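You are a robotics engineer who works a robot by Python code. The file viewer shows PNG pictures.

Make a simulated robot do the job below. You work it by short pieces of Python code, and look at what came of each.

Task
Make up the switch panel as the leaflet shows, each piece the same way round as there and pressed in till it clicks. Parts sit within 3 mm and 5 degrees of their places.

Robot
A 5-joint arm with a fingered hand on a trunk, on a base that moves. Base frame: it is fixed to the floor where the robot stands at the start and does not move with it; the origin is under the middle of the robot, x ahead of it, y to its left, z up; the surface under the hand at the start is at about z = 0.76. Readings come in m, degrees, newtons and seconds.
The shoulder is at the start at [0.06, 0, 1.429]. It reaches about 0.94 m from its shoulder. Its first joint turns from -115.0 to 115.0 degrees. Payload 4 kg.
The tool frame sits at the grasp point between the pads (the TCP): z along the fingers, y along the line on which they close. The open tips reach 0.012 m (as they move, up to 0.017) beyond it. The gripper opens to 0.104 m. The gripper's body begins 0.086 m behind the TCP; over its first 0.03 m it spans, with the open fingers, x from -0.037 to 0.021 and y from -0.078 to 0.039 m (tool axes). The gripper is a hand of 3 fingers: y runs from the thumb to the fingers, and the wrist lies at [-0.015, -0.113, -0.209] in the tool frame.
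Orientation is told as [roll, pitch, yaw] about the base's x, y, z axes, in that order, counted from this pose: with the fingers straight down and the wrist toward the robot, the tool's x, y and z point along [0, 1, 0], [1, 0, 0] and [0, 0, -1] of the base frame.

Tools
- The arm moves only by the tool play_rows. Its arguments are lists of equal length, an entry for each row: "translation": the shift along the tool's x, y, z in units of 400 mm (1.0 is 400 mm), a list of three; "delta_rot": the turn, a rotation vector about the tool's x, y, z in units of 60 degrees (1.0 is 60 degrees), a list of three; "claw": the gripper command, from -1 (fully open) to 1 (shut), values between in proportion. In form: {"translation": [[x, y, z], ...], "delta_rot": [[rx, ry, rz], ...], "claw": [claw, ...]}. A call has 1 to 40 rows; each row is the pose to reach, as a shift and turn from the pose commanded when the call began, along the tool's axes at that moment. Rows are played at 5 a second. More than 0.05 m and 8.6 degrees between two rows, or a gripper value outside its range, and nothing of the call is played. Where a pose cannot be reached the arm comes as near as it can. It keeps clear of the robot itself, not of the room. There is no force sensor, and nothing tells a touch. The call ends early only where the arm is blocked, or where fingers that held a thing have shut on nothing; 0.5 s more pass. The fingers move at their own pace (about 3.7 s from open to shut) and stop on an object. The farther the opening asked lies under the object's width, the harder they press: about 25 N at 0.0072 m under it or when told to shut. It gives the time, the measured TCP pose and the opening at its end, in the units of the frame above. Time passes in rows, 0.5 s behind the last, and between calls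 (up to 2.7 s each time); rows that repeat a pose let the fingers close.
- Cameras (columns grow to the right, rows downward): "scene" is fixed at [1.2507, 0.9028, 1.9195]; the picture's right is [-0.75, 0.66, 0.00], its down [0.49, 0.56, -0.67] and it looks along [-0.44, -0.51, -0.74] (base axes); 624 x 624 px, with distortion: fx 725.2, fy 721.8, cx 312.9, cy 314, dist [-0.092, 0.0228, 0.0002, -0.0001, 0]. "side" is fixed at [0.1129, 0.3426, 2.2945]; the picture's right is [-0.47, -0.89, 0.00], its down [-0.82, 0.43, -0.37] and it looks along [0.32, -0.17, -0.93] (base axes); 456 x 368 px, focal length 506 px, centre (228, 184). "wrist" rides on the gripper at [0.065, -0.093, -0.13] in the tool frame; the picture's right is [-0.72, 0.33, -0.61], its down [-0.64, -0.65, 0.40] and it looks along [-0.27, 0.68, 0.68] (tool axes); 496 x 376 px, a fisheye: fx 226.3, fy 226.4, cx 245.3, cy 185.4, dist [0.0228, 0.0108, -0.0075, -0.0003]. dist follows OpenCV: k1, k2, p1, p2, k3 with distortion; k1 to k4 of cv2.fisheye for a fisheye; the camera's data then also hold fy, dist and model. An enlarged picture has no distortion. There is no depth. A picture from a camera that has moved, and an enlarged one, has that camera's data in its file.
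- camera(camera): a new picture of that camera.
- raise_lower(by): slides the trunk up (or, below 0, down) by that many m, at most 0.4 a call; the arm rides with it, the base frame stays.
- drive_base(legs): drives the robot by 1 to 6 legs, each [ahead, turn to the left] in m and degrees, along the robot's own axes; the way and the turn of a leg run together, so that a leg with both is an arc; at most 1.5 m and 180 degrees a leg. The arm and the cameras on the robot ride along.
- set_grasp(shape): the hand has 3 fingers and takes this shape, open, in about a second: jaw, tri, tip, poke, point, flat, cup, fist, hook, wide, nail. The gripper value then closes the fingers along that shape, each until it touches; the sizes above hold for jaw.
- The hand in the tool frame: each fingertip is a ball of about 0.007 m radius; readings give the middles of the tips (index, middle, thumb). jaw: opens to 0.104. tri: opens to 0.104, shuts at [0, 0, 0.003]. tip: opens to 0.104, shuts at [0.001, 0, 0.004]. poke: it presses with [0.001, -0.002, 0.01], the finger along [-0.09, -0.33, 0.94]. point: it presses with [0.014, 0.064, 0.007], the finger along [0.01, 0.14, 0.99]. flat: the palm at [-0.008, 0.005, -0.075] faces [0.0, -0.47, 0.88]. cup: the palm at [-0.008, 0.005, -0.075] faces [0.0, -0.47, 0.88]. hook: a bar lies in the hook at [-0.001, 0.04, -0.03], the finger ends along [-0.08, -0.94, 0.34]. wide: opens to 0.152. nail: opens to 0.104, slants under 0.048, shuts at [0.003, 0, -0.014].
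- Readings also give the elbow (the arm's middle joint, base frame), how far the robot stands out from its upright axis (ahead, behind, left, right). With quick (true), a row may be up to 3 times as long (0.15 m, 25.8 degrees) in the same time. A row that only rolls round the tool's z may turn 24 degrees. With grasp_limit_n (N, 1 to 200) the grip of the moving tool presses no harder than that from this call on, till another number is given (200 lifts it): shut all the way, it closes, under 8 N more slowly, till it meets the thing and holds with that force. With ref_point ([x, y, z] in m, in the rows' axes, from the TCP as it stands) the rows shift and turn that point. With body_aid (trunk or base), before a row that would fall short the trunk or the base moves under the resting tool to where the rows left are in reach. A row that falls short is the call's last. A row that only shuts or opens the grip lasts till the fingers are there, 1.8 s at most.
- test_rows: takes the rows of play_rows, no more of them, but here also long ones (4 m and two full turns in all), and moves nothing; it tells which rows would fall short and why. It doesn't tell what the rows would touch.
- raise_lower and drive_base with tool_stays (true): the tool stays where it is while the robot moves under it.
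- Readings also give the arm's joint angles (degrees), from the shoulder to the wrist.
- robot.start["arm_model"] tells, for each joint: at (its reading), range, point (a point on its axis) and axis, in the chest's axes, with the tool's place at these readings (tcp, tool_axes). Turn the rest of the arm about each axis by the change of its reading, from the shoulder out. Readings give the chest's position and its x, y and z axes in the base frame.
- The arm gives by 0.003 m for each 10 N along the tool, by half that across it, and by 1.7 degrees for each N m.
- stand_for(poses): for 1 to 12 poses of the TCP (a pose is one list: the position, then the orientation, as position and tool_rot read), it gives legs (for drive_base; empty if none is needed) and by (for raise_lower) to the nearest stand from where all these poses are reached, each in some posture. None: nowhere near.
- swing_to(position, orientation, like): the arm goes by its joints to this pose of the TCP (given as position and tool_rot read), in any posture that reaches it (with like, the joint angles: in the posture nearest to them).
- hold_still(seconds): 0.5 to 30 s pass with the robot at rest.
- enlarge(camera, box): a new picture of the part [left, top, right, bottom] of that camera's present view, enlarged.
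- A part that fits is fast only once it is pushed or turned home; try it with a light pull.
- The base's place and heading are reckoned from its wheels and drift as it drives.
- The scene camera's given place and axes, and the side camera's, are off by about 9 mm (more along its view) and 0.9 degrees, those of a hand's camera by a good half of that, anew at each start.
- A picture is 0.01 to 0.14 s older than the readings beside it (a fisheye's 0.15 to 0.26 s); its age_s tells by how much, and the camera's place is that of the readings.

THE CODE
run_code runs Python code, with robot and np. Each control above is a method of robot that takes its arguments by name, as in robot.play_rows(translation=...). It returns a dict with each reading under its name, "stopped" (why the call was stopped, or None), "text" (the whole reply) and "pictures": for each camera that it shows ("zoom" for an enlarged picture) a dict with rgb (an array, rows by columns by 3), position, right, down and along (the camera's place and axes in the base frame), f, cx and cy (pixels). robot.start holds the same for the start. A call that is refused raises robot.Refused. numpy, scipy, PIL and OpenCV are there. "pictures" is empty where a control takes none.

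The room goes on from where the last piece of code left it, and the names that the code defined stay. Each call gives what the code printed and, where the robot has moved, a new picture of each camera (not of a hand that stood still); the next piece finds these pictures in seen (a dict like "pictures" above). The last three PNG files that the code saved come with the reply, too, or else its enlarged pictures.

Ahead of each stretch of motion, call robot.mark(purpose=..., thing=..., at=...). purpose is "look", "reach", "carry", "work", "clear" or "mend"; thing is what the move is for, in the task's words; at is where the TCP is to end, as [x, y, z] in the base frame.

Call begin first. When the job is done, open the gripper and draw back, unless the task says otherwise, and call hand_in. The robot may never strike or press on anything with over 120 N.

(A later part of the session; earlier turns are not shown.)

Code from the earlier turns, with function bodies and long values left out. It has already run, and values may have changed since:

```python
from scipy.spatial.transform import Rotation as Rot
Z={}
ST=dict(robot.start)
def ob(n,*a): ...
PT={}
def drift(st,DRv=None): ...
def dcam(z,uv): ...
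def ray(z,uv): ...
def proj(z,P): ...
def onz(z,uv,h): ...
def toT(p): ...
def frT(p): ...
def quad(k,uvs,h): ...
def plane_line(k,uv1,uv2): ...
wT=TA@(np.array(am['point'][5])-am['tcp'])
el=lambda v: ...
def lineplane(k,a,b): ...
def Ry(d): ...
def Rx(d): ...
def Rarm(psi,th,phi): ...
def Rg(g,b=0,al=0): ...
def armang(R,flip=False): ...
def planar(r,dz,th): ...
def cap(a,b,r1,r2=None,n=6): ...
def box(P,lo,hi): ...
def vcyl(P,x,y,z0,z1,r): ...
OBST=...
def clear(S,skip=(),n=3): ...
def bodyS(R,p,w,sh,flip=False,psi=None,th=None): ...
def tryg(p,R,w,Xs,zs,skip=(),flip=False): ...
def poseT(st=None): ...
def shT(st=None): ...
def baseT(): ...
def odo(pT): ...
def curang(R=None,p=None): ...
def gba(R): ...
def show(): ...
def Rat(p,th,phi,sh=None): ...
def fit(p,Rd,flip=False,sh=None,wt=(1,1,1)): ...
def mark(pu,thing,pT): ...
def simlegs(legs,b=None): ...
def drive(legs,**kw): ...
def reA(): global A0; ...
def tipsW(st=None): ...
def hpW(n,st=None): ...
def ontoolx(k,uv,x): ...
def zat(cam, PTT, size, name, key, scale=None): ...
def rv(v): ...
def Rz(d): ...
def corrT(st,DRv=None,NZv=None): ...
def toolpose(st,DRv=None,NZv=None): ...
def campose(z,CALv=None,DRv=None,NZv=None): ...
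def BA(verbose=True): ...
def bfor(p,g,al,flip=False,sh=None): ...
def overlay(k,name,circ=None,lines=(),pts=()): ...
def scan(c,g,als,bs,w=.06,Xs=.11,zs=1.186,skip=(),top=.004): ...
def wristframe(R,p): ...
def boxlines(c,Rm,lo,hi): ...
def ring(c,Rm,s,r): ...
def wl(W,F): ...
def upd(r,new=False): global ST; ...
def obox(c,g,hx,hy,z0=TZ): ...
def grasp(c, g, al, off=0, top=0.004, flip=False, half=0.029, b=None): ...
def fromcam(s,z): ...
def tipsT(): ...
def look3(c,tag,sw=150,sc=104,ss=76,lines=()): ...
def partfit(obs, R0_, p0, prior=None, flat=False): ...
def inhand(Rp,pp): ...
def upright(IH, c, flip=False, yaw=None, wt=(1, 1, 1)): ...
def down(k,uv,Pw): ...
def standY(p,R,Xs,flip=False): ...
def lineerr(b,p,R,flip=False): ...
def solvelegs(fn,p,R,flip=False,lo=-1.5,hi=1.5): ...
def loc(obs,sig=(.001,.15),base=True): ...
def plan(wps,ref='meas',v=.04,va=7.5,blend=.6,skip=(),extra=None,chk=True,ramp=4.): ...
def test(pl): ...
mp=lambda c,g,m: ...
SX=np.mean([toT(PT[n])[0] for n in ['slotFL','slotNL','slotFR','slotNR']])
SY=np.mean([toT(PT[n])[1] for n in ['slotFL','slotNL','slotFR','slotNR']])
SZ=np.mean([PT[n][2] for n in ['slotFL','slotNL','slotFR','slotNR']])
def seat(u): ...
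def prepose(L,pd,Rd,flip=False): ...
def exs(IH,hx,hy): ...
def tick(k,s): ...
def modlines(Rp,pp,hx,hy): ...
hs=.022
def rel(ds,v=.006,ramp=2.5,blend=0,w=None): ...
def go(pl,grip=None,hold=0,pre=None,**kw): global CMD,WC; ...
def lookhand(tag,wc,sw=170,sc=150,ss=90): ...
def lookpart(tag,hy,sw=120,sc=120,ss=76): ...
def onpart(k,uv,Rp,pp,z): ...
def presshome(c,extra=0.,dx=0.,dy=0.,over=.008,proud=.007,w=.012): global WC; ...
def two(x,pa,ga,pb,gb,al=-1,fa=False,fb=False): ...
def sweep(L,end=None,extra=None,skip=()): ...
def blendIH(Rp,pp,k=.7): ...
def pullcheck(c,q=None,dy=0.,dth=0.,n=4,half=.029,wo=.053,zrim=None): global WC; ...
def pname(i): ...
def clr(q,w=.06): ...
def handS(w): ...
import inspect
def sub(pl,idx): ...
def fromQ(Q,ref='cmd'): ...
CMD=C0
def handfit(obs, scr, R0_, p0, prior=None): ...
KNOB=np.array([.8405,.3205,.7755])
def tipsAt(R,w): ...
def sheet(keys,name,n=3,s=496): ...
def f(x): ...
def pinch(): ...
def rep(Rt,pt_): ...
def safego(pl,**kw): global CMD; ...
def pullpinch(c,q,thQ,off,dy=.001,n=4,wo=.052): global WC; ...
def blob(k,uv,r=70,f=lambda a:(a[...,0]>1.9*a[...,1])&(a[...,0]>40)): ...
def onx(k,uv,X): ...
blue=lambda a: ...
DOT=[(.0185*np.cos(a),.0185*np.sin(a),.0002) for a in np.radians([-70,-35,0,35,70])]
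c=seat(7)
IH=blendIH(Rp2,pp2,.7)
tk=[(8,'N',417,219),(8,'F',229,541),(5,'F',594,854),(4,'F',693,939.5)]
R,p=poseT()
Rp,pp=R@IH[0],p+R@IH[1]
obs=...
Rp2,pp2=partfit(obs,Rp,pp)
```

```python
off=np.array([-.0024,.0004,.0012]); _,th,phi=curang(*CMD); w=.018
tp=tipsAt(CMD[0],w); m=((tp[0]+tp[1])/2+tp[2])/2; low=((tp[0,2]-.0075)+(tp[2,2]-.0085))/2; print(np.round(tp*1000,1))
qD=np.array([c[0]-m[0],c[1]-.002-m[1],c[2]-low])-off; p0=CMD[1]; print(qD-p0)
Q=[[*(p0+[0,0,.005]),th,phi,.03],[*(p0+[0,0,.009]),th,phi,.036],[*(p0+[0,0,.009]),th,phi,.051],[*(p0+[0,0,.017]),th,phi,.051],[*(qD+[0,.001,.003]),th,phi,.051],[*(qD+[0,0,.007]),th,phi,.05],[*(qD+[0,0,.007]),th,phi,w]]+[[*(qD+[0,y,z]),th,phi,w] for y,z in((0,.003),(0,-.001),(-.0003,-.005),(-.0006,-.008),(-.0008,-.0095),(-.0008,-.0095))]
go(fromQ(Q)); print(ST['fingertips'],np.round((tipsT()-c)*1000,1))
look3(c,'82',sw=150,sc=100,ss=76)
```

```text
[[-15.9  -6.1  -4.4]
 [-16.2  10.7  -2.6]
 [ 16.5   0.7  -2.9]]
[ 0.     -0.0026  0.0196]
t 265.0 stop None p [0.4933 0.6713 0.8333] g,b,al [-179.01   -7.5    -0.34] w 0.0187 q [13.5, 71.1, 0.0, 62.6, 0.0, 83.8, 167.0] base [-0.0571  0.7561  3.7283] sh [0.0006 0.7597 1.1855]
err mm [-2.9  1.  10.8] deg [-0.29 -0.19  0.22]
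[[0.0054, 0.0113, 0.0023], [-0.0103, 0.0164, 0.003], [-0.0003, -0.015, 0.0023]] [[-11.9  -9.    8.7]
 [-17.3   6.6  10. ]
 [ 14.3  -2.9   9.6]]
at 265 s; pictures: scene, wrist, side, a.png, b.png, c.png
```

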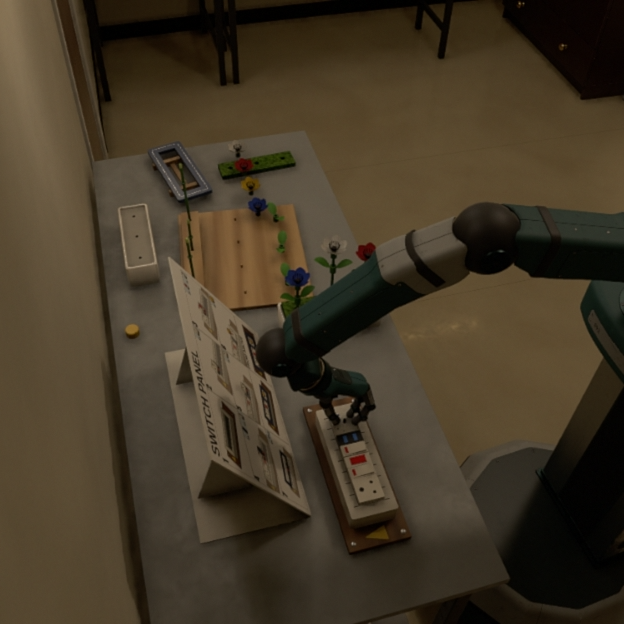

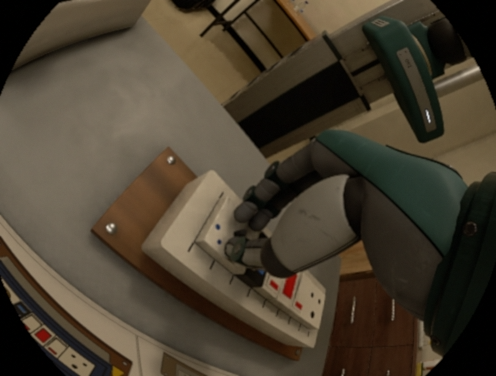

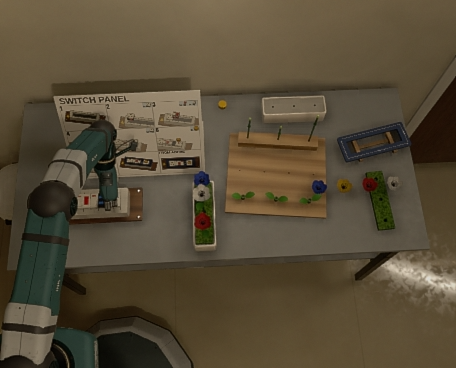

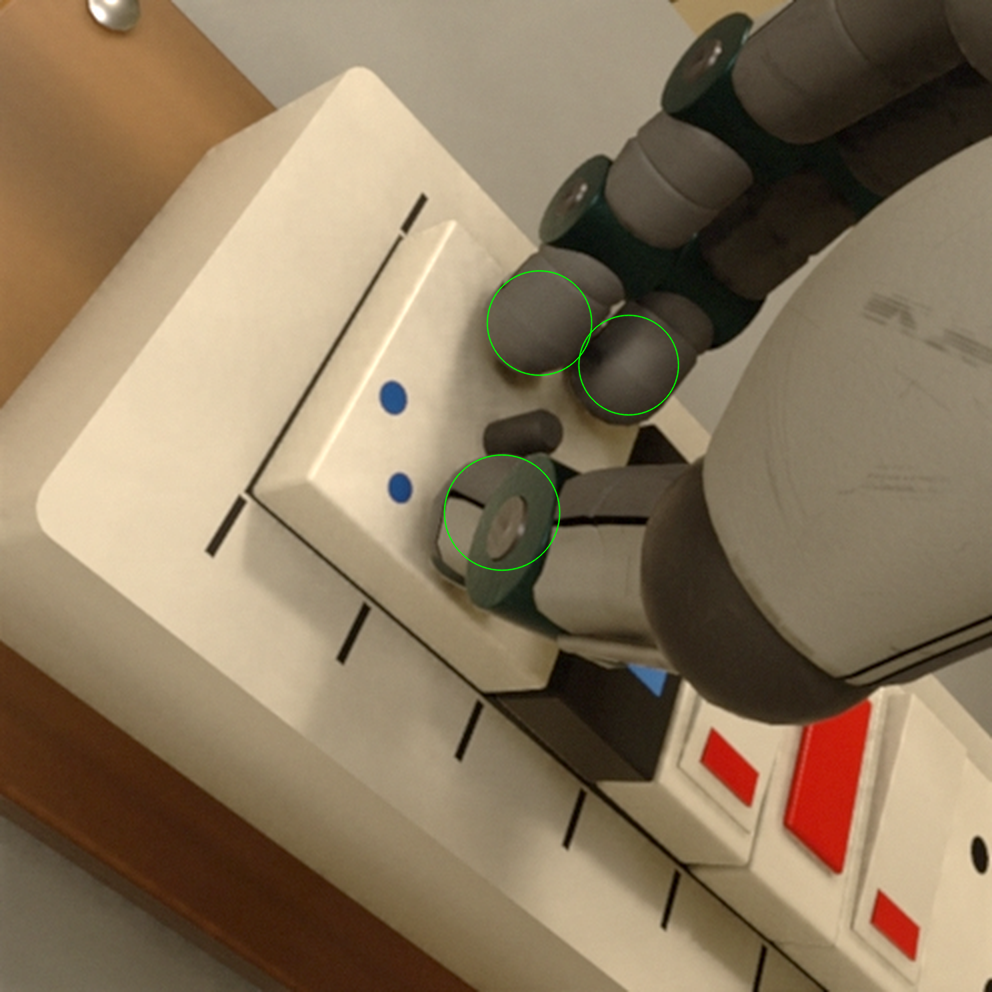

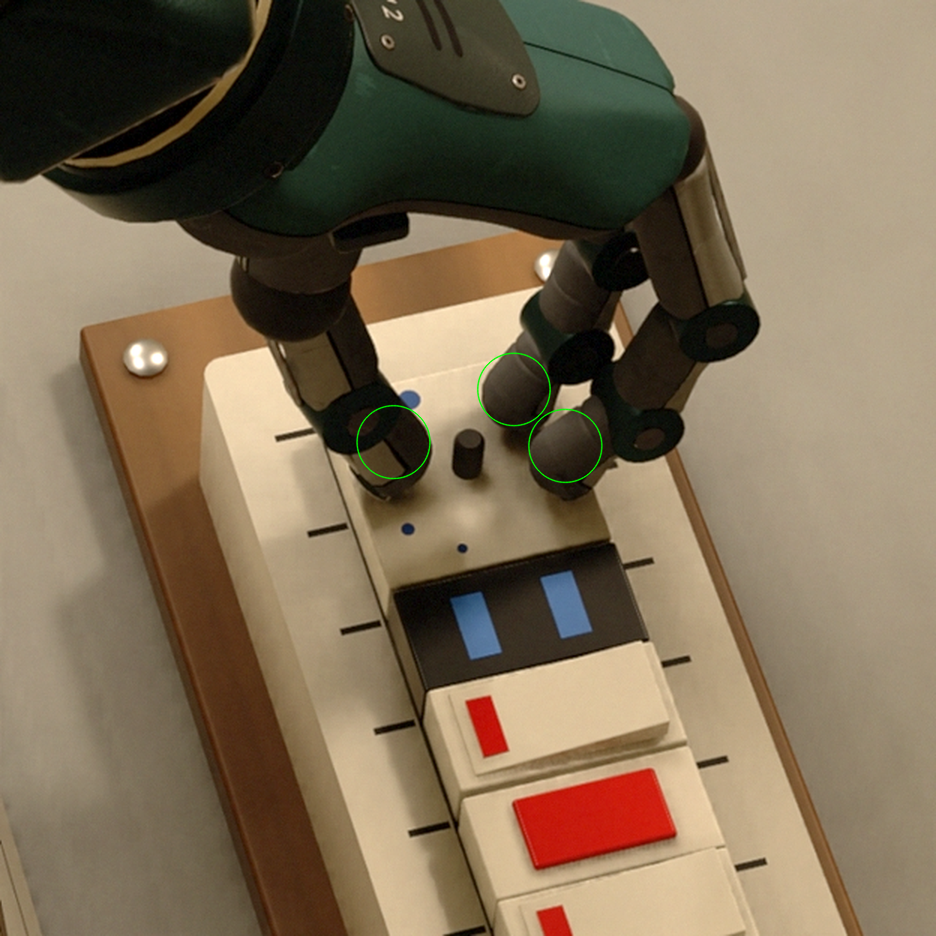

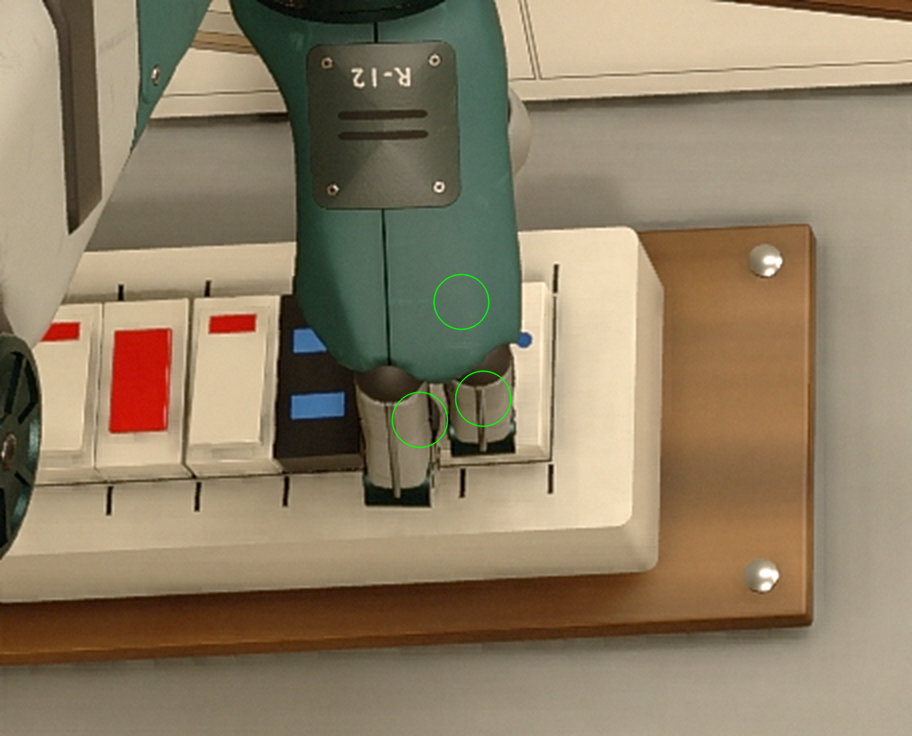

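```python
tpp=np.array([[.0062,.029,.004],[-.011,.029,.0038],[0,-.03,.0035]])@CMD[0].T; mm=((tpp[0]+tpp[1])/2+tpp[2])/2
gD=np.array([c[0]-mm[0],c[1]-mm[1],SZ+.0008-(tpp[:,2]-[.0076,.0076,.0083]).min()])-off; print(gD-qD)
Q=[[*(qD+[0,0,.001]),th,phi,.024],[*(qD+[0,0,.005]),th,phi,.03],[*(qD+[0,0,.005]),th,phi,.052],[*(gD+[0,0,.008]),th,phi,.052],[*(gD+[0,0,.002]),th,phi,.052],[*gD,th,phi,.052]]
go(fromQ(Q),grip=.035,grasp_limit_n=5); print(np.round((tipsT()-c)*1000,1))
zat('scene',c,100,None,'c83')
go(rel([[0,0,.004]],v=.0025,ramp=1),hold=1); print(np.round((tipsT()-c)*1000,1))
look3(c,'84',sw=150,sc=100,ss=0)
for k in('c83','c84'): print([np.round(blob(k,uv,f=blue),1) for uv in((409,399),(408,529),(462,548),(476,626),(566,604))])
```

```text
[-0.0003  0.0018 -0.0104]
t 267.9 stop None p [0.4928 0.673  0.8225] g,b,al [-178.81   -7.51   -0.15] w 0.0413 q [13.2, 72.3, 0.0, 62.0, 0.0, 83.5, 167.0] base [-0.0571  0.7561  3.7283] sh [0.0029 0.7603 1.1856]
err mm [-3.1  0.1  0.8] deg [-0.28 -0.    0.11]
[[-29.7  -7.5  -3.7]
 [-29.6   9.   -1.2]
 [ 28.   -1.1  -2.1]]
t 268.8 stop None p [0.4929 0.6733 0.8242] g,b,al [-178.89   -7.52   -0.07] w 0.0399 q [13.3, 72.1, 0.0, 62.1, 0.0, 83.5, 166.9] base [-0.0571  0.7561  3.7283] sh [0.0031 0.7604 1.1855]
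err mm [-3.   0.4 -1.4] deg [-0.31  0.08  0.09]
[[-28.   -7.8  -2.3]
 [-28.1   9.1  -0.3]
 [ 28.   -0.9  -0.4]]
[array([408.9, 399.5]), array([407.5, 528.9]), array([462.1, 548.2]), array([475.5, 625.4]), array([565.7, 603.9])]
[array([408.6, 399.4]), array([407.3, 528.8]), array([461.8, 547.8]), array([475.5, 625.3]), array([565.6, 603.9])]
at 269 s; pictures: scene, wrist, side, a.png, b.png
```

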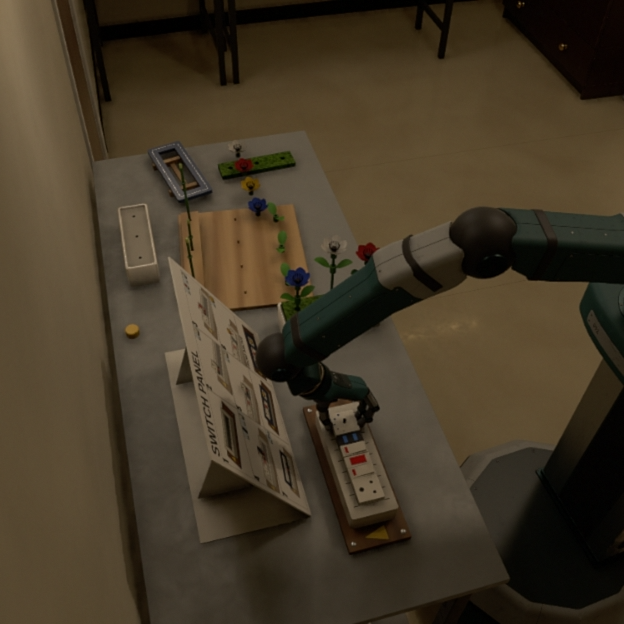

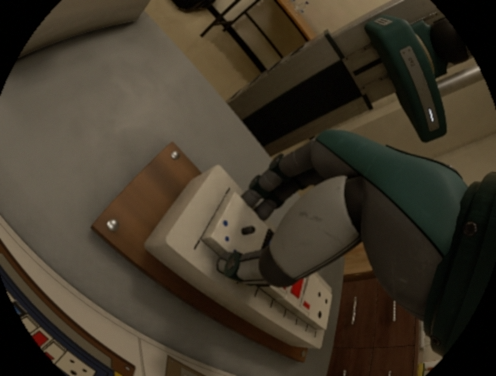

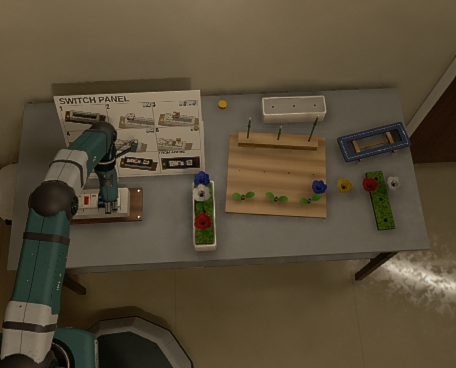

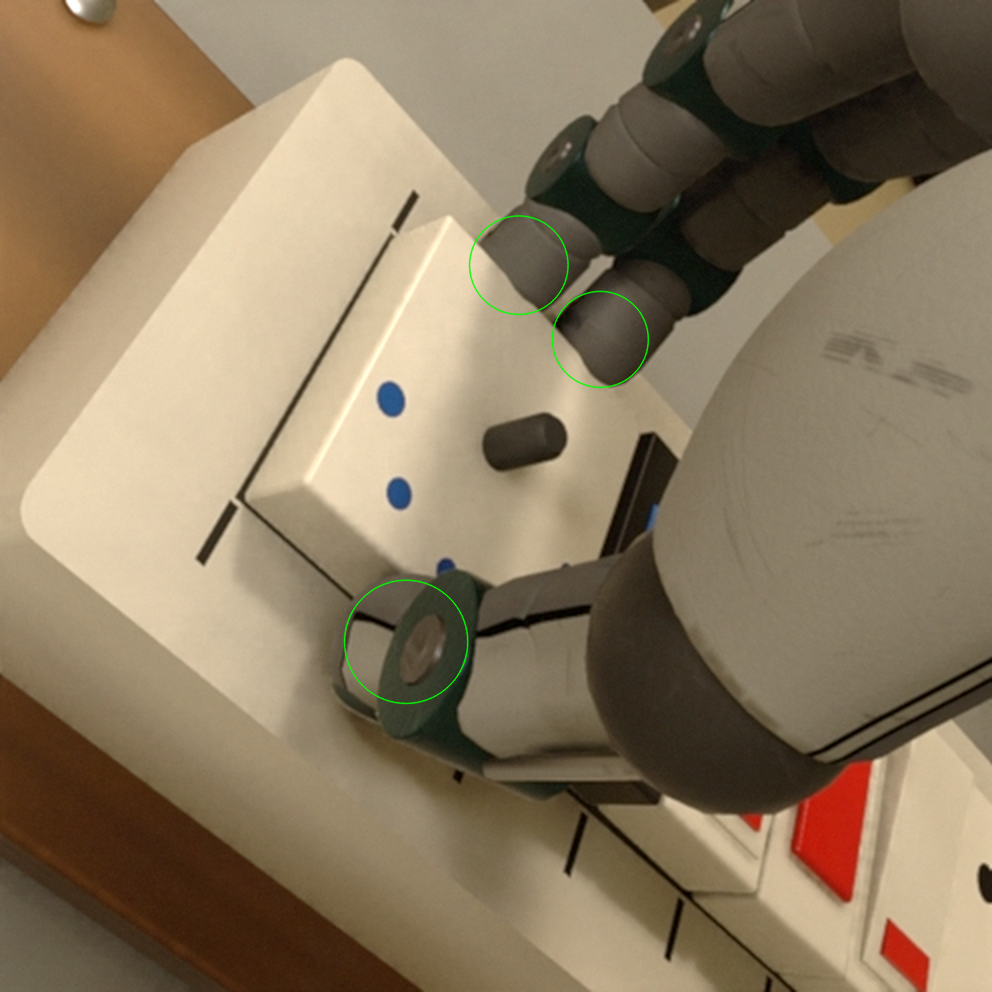

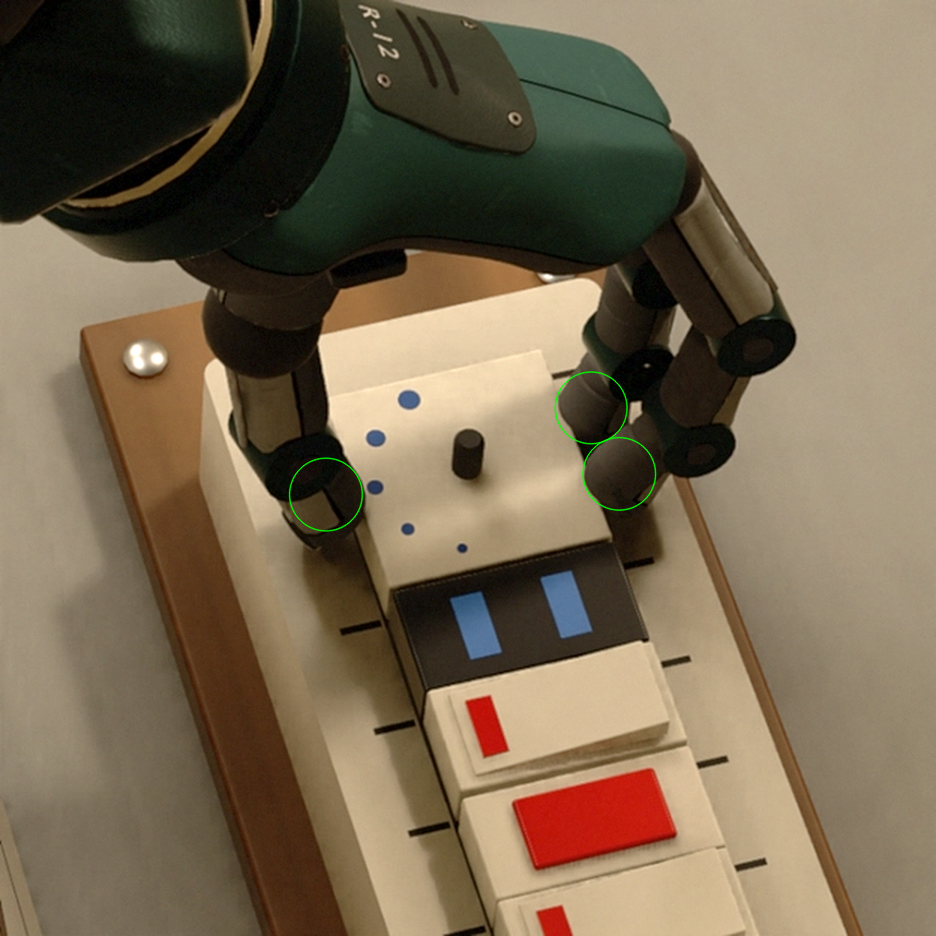

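```python
OBST['socket']=lambda P:box(P,[SX-hs,SY-.09,SZ],[SX+hs,SY+.09,SZ+.0125])
print({k:np.round(toT(PT[k]),3) for k in('stem1','stem2','stem3','flB','flW','flR','leafTR')})
for psi in (5,10,15,20,25,30):
    for ph in (-10,0,10):
        R=Rarm(psi,37,ph); p=KNOB+[0,0,-.001]; W=p+R@wT; r=(W[0]-.09)/np.cos(np.radians(psi)); sh=np.array([.09,W[1]-r*np.sin(np.radians(psi)),1.186])
        worst={}
        for dz in np.arange(0,.26,.01):
            S,j=bodyS(R,p+[0,0,dz],.04,sh,psi=psi,th=37)
            for d,k in clear(S,('knob','table')): worst[k]=min(worst.get(k,999),d)
        p2=seat(7)+[0,0,.016]; R2,ps2=Rat(p2,37,ph,sh); S,j=bodyS(R2,p2,.04,sh,psi=ps2,th=37)
        print(psi,ph,'r %.3f shY %.3f'%(r,sh[1]),sorted((d,k) for k,d in worst.items())[:3],'| place psi %.0f'%ps2,clear(S,('socket','housing'),2))
```

```text
{'stem1': array([0.697, 0.243, 0.927]), 'stem2': array([0.683, 0.146, 0.891]), 'stem3': array([0.676, 0.043, 0.962]), 'flB': array([0.507, 0.396, 0.913]), 'flW': array([0.438, 0.397, 0.983]), 'flR': array([0.367, 0.398, 0.948]), 'leafTR': array([0.741, 0.39 , 1.024])}
5 -10 r 0.642 shY 0.246 [(-10, 'leaflet'), (2, 'wall'), (40, 'stem1')] | place psi 46 [(56, 'plate'), (68, 'table')]
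5 0 r 0.641 shY 0.240 [(-11, 'leaflet'), (1, 'wall'), (34, 'stem1')] | place psi 46 [(56, 'plate'), (68, 'table')]
5 10 r 0.639 shY 0.234 [(-10, 'leaflet'), (3, 'wall'), (28, 'stem1')] | place psi 46 [(54, 'plate'), (66, 'table')]
10 -10 r 0.652 shY 0.179 [(1, 'leaflet'), (2, 'wall'), (34, 'stem1')] | place psi 50 [(56, 'plate'), (68, 'table')]
10 0 r 0.651 shY 0.173 [(-1, 'leaflet'), (1, 'wall'), (30, 'stem1')] | place psi 50 [(56, 'plate'), (68, 'table')]
10 10 r 0.650 shY 0.167 [(-1, 'leaflet'), (1, 'wall'), (24, 'stem1')] | place psi 50 [(54, 'plate'), (66, 'table')]
15 -10 r 0.667 shY 0.110 [(3, 'wall'), (12, 'leaflet'), (26, 'stem1')] | place psi 54 [(56, 'plate'), (68, 'table')]
15 0 r 0.668 shY 0.104 [(1, 'wall'), (9, 'leaflet'), (22, 'stem1')] | place psi 53 [(56, 'plate'), (68, 'table')]
15 10 r 0.667 shY 0.098 [(0, 'wall'), (8, 'leaflet'), (19, 'stem1')] | place psi 53 [(54, 'plate'), (66, 'table')]
20 -10 r 0.690 shY 0.038 [(5, 'wall'), (23, 'leaflet'), (30, 'stem1')] | place psi 57 [(56, 'plate'), (68, 'table')]
20 0 r 0.691 shY 0.031 [(2, 'wall'), (19, 'leaflet'), (27, 'stem1')] | place psi 57 [(56, 'plate'), (68, 'table')]
20 10 r 0.690 shY 0.025 [(0, 'wall'), (18, 'leaflet'), (24, 'stem1')] | place psi 57 [(54, 'plate'), (66, 'table')]
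25 -10 r 0.720 shY -0.039 [(7, 'wall'), (30, 'stem1'), (34, 'leaflet')] | place psi 60 [(56, 'plate'), (68, 'table')]
25 0 r 0.722 shY -0.046 [(2, 'wall'), (28, 'stem1'), (30, 'leaflet')] | place psi 60 [(56, 'plate'), (68, 'table')]
25 10 r 0.722 shY -0.053 [(0, 'wall'), (25, 'stem1'), (28, 'leaflet')] | place psi 60 [(54, 'plate'), (66, 'table')]
30 -10 r 0.760 shY -0.123 [(9, 'wall'), (31, 'stem1'), (46, 'leaflet')] | place psi 63 [(56, 'plate'), (68, 'table')]
30 0 r 0.762 shY -0.130 [(4, 'wall'), (30, 'stem1'), (41, 'leaflet')] | place psi 62 [(56, 'plate'), (68, 'table')]
30 10 r 0.763 shY -0.137 [(0, 'wall'), (29, 'stem1'), (38, 'leaflet')] | place psi 62 [(54, 'plate'), (66, 'table')]
at 269 s; pictures: none, as the robot has not moved
```

```python
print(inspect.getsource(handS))
for w in (.027,.035,.04,.055,.104):
    H=handS(w); i=np.argmax(H[:,1]+H[:,3]); print(w,np.round(H[i],4))
for P in ([.9,.32,.78],[.9,.32,.85],[.9,.32,1.05],[.9,.41,.82]): print(P,OBST['wall'](np.array([P])))
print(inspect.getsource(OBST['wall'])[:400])
R,p=poseT(Z['c70']['st']); H=handS(.038); overlay('c70','a.png',np.c_[H[:,:3]@R.T+p,H[:,3]])
R,p=poseT(Z['c48']['st']); H=handS(.040); overlay('c48','b.png',np.c_[H[:,:3]@R.T+p,H[:,3]])
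```

```text
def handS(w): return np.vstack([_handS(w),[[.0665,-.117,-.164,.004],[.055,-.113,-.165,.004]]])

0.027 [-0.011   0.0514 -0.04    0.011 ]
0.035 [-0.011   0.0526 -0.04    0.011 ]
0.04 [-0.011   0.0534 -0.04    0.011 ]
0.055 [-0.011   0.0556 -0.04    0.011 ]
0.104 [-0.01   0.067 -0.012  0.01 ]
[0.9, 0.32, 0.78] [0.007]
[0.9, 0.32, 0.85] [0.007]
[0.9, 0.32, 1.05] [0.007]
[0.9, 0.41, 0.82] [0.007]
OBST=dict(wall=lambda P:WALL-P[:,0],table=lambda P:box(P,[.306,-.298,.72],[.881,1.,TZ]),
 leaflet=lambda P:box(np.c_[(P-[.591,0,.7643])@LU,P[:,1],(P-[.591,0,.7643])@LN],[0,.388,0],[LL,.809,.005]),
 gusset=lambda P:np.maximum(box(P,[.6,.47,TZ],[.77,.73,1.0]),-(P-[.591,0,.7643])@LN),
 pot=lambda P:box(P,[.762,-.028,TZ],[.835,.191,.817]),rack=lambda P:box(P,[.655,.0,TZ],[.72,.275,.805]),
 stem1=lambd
at 269 s; pictures: a.png, b.png
```

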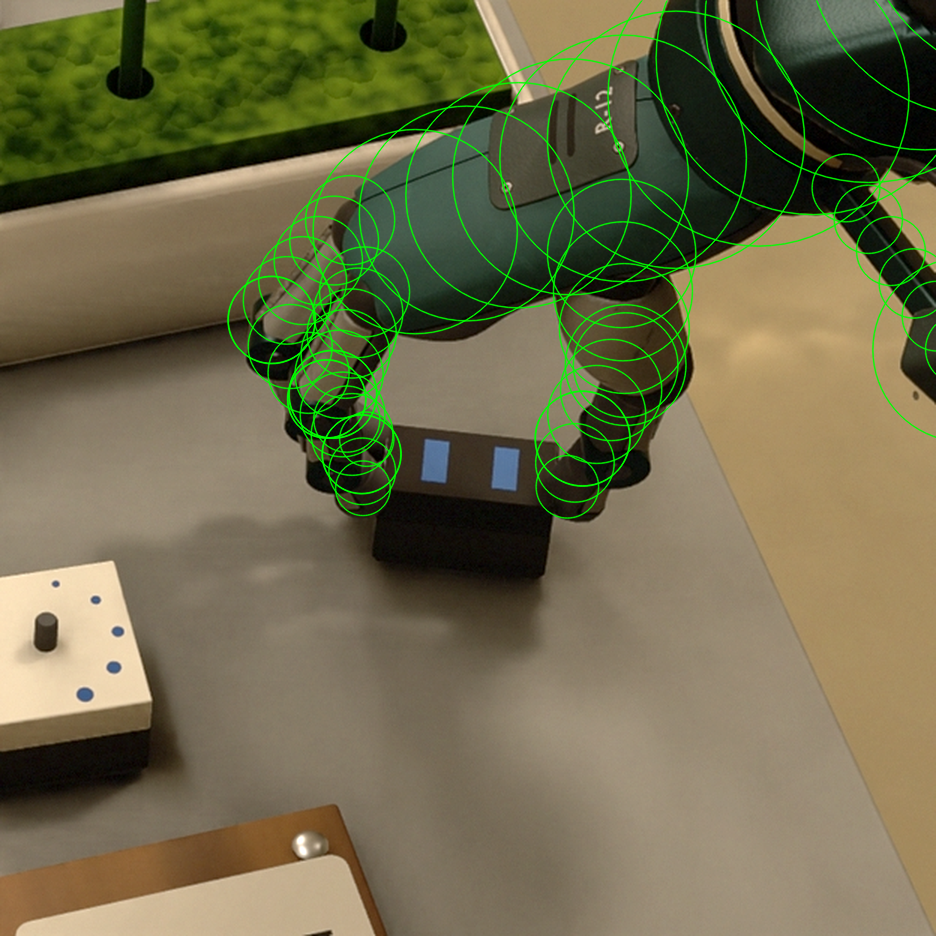

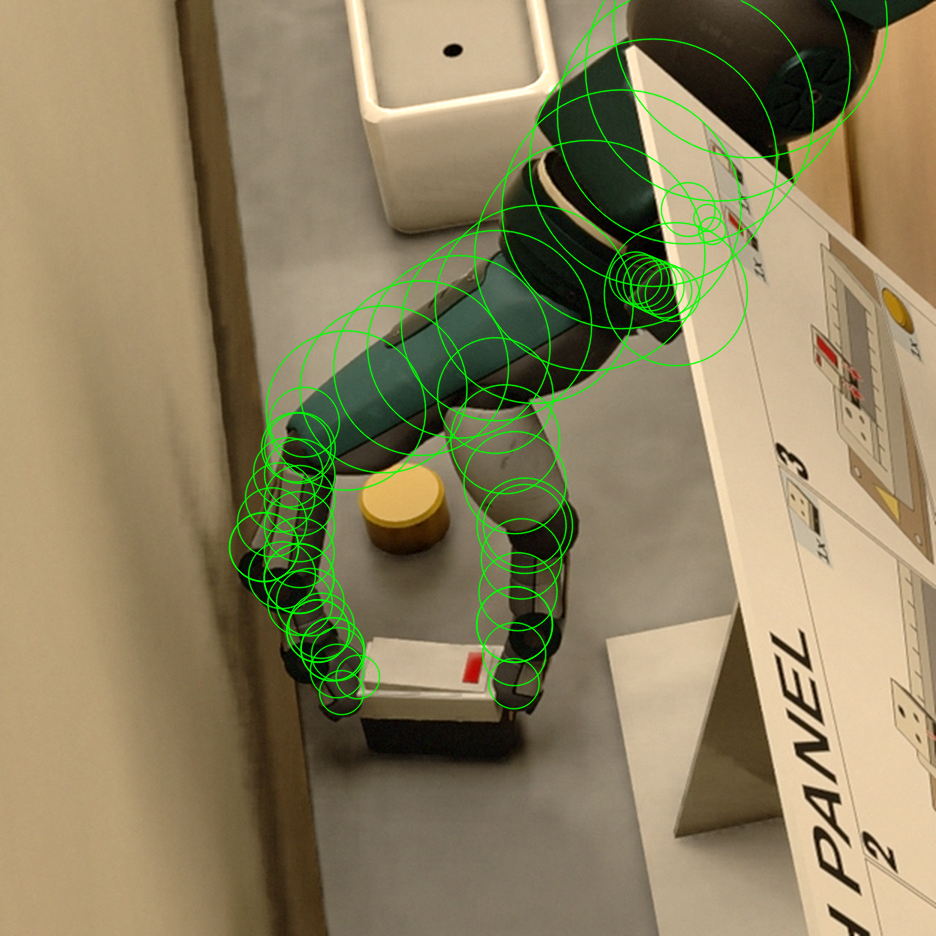

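```python
Rk=Rarm(14,40,-12); pk=KNOB+[0,0,-.0015]; print(gba(Rk))
L=solvelegs(lambda x:[[.08,-90],[x,0],[.06,56]],pk,Rk,lo=.1,hi=1)
_,th,phi=curang(*CMD); WC=.055
pl=plan([[*(CMD[1]+[0,0,.03]),th,phi,.056],[.49,.70,.95,-15,125,.05],[.48,.76,1.07,15,60,.038]],ref='cmd',v=.03,va=8,blend=.5); print(test(pl)); sweep(L,pl['end'])
b0=baseT(); 
for b in simlegs(L): print(np.round(Rz(b[2]-b0[2])@(pl['end'][1]-np.r_[b0[:2],0])+np.r_[b[:2],0],3))
print(ST['stands out'])
```

```text
[23.57 -7.69  2.35]
legs [[0.08, -90.0], [0.4992, 0.0], [0.06, 56.0]] 
 [[ -0.0029   0.7086 -86.2717]
 [  0.0295   0.2104 -86.2717]
 [  0.0598   0.1614 -30.2717]] r 0.6305390571436859 psi 13.996851639877145
19 rows; clearance [((9, 0), 'socket'), ((17, 0), 'housing'), ((56, 0), 'plate'), ((192, 10), 'gusset')]
True
sweep [(44, 'flW'), (79, 'flR'), (127, 'flB')]
[0.001 0.171 1.07 ]
[ 0.033 -0.327  1.07 ]
[ 0.507 -0.136  1.07 ]
[0.72, 0.286, 0.326, 0.326]
at 269 s; pictures: scene, wrist, side
```

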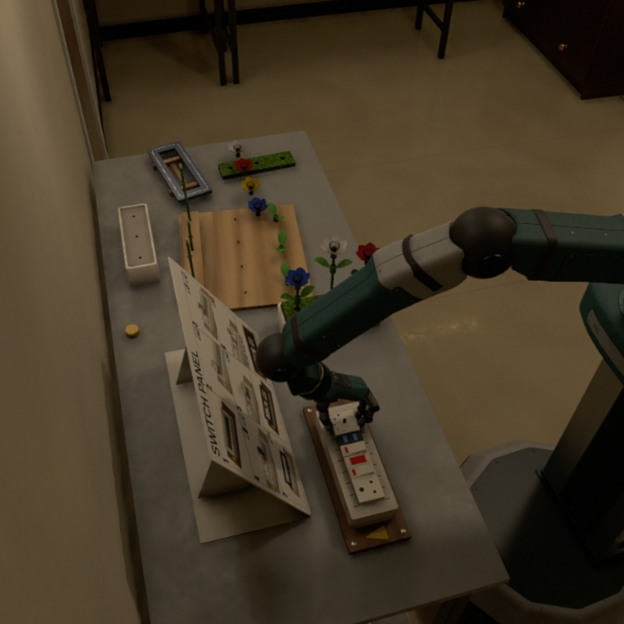

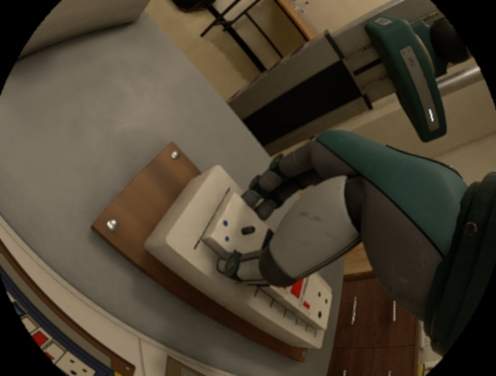

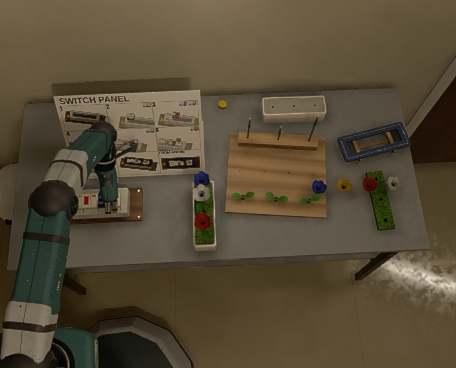

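```python
L=solvelegs(lambda x:[[.08,-90],[x,0],[.04,56]],pk,Rk,lo=.1,hi=1)
mark('clear','dimmer',pl['end'][1])
go(pl,pre=.055)
mark('reach','knob',pk)
drive(L)
zat('wrist',[.55,-.1,.78],330,'a.png','w85'); lookhand('85',None,0,150,100)
print({k:np.round(proj('w85',PT[k])).tolist() for k in('frFL','frNL','frFR','frNR','hole1','hole2','hole3','boardNR','tabFR','tabNR')})
```

```text
legs [[0.08, -90.0], [0.5178, 0.0], [0.04, 56.0]] 
 [[ -0.0029   0.7086 -86.2717]
 [  0.0307   0.1919 -86.2717]
 [  0.0509   0.1592 -30.2717]] r 0.6397060222023515 psi 13.996851639877145
t 273.8 stop None p [0.4777 0.7602 1.0723] g,b,al [-56.73  14.7  -28.22] w 0.0396 q [8.7, 15.6, 0.0, 115.1, 0.0, 34.5, 60.0] base [-0.0571  0.7561  3.7283] sh [0.0027 0.7603 1.1856]
err mm [-2.3  0.2  2.3] deg [-0.32 -0.12 -0.11]
t 283.4 stop None p [ 0.4349 -0.1885  1.0717] g,b,al [-96.59  14.63 -28.61] w 0.0396 q [8.8, 15.6, 0.0, 115.1, 0.0, 34.5, 59.5] base [  0.0221   0.1591 -35.9717] sh [0.0705 0.1214 1.1869]
c [[475.0, 5.0], [491.0, -52.0], [540.0, 19.0], [556.0, -38.0], [312.0, -123.0]]
s [[974.0, 359.0], [968.0, 331.0], [965.0, 450.0], [960.0, 423.0], [824.0, -6.0]]
{'frFL': [307.0, 542.0], 'frNL': [336.0, 547.0], 'frFR': [341.0, 442.0], 'frNR': [367.0, 449.0], 'hole1': [406.0, 529.0], 'hole2': [441.0, 542.0], 'hole3': [475.0, 554.0], 'boardNR': [423.0, 649.0], 'tabFR': [269.0, 390.0], 'tabNR': [536.0, 515.0]}
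at 283 s; pictures: scene, wrist, side, a.png, b.png, c.png
```

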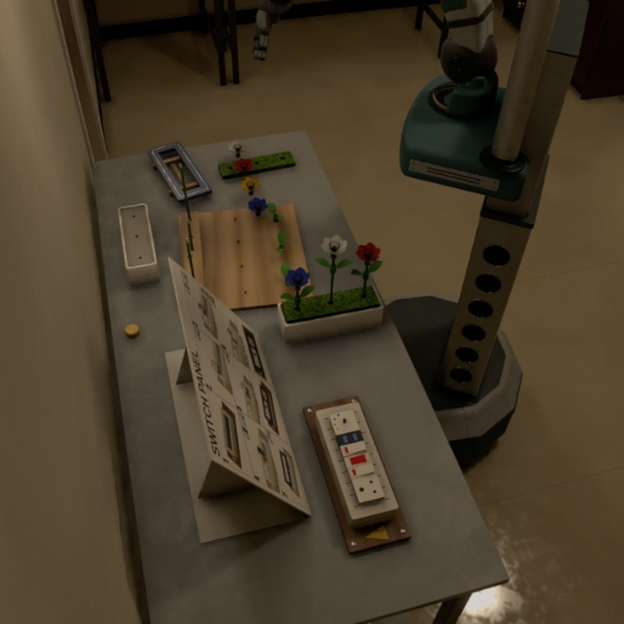

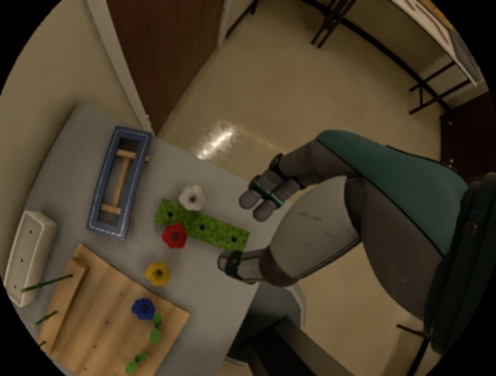

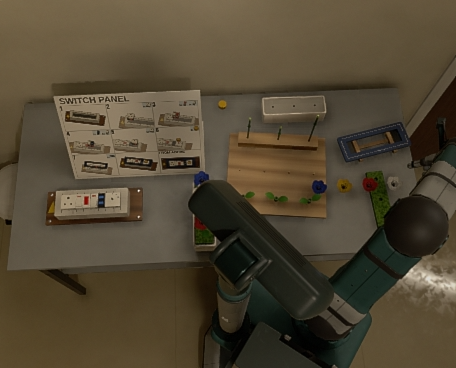

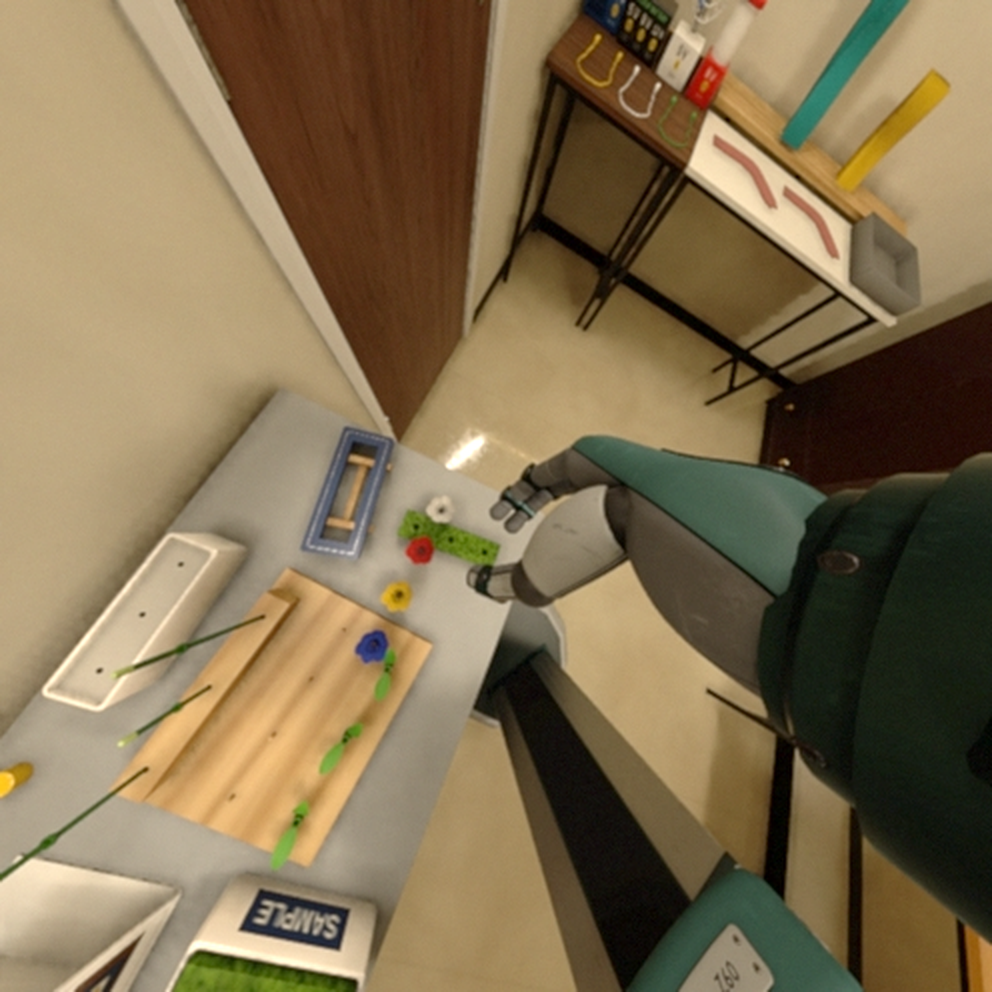

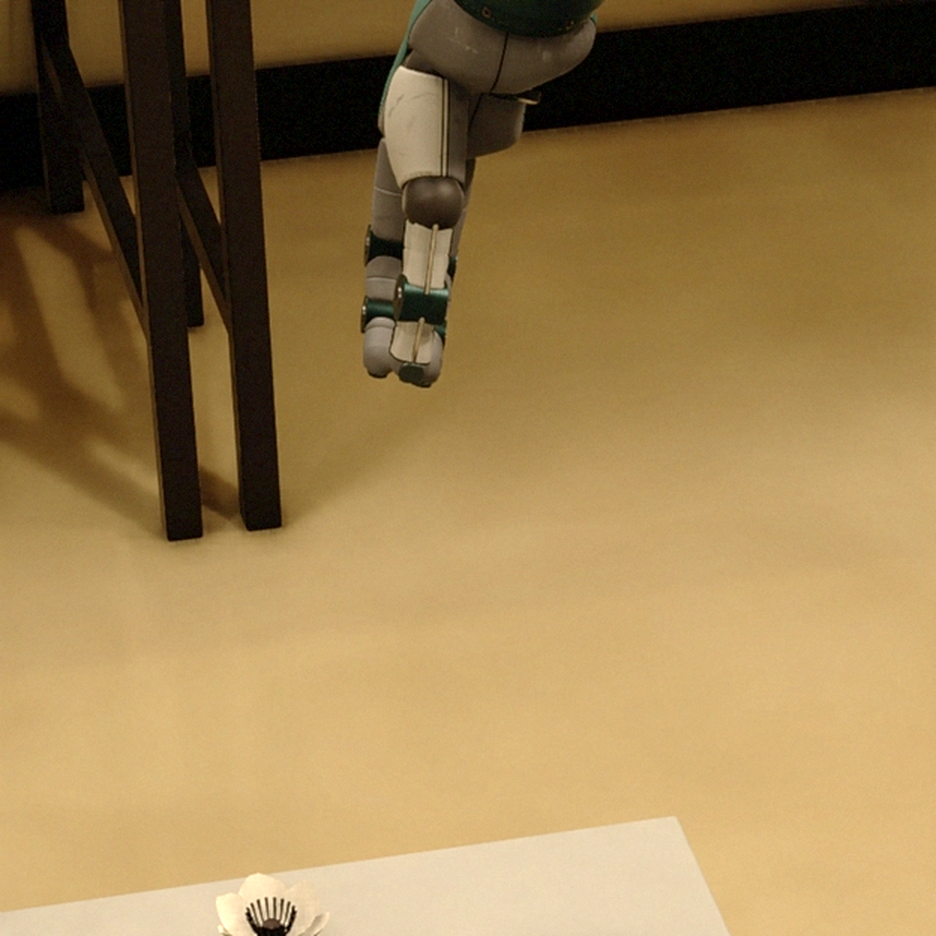

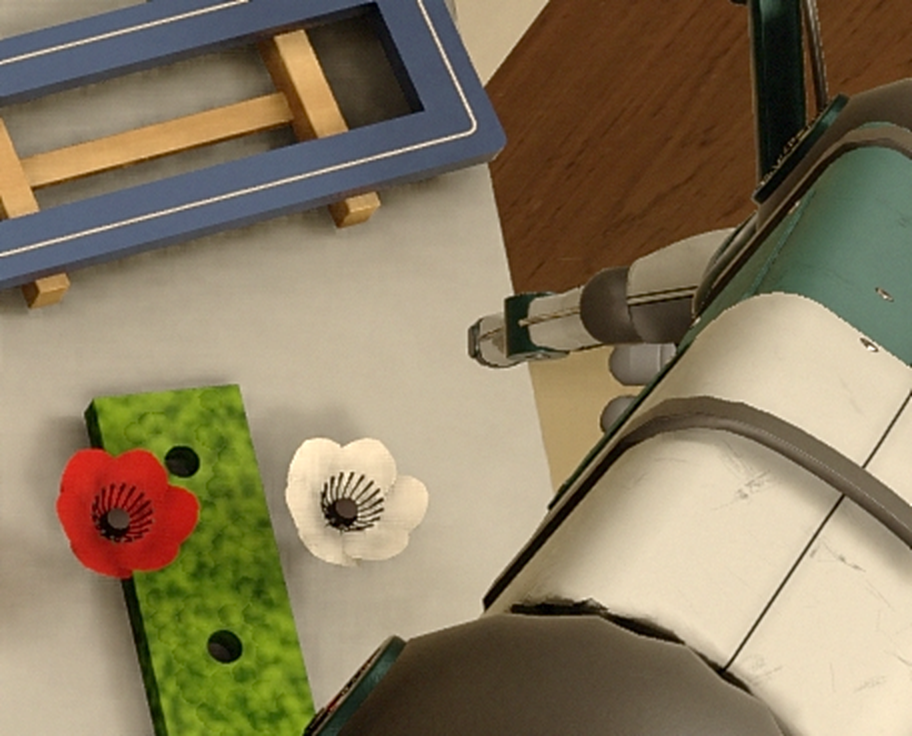

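```python
loc([('w85',(417,527),'hole1'),('w85',(451,540),'hole2'),('w85',(486,552),'hole3'),('w85',(431,647),'boardNR'),('w85',(279,390),'tabFR'),('w85',(232,797),'peg1'),('w85',(273,734),'peg2'),('w85',(306,866),'boardNL')])
zat('scene',seat(4),150,'a.png','c86'); zat('side',seat(4),80,'b.png','s86'); zat('wrist',[.64,-.16,.786],150,'c.png','w86')
R,psi=Rat(pk,40,-12); W=pk+R@wT-shT(); print(psi,np.hypot(*W[:2]),np.linalg.norm(W))
```

```text
res [2.  0.7 4.6 2.6 9.7 1.2 2.1 4.7] drift [-0.012  -0.003  -0.0769] nz [ 0.     -0.     -0.0001  0.3992 -0.4791  0.002 ] moved [ 0.0137  0.0061 -0.0001]
t 283.4 stop None p [ 0.4486 -0.1823  1.0715] g,b,al [-95.55  14.87 -29.2 ] w 0.0396 q [8.8, 15.6, 0.0, 115.1, 0.0, 34.5, 59.5] base [  0.0302   0.1585 -35.0503] sh [0.0793 0.1217 1.1869]
14.09728572217663 0.6642726197904777 0.6961566630206159
at 283 s; pictures: a.png, b.png, c.png
```

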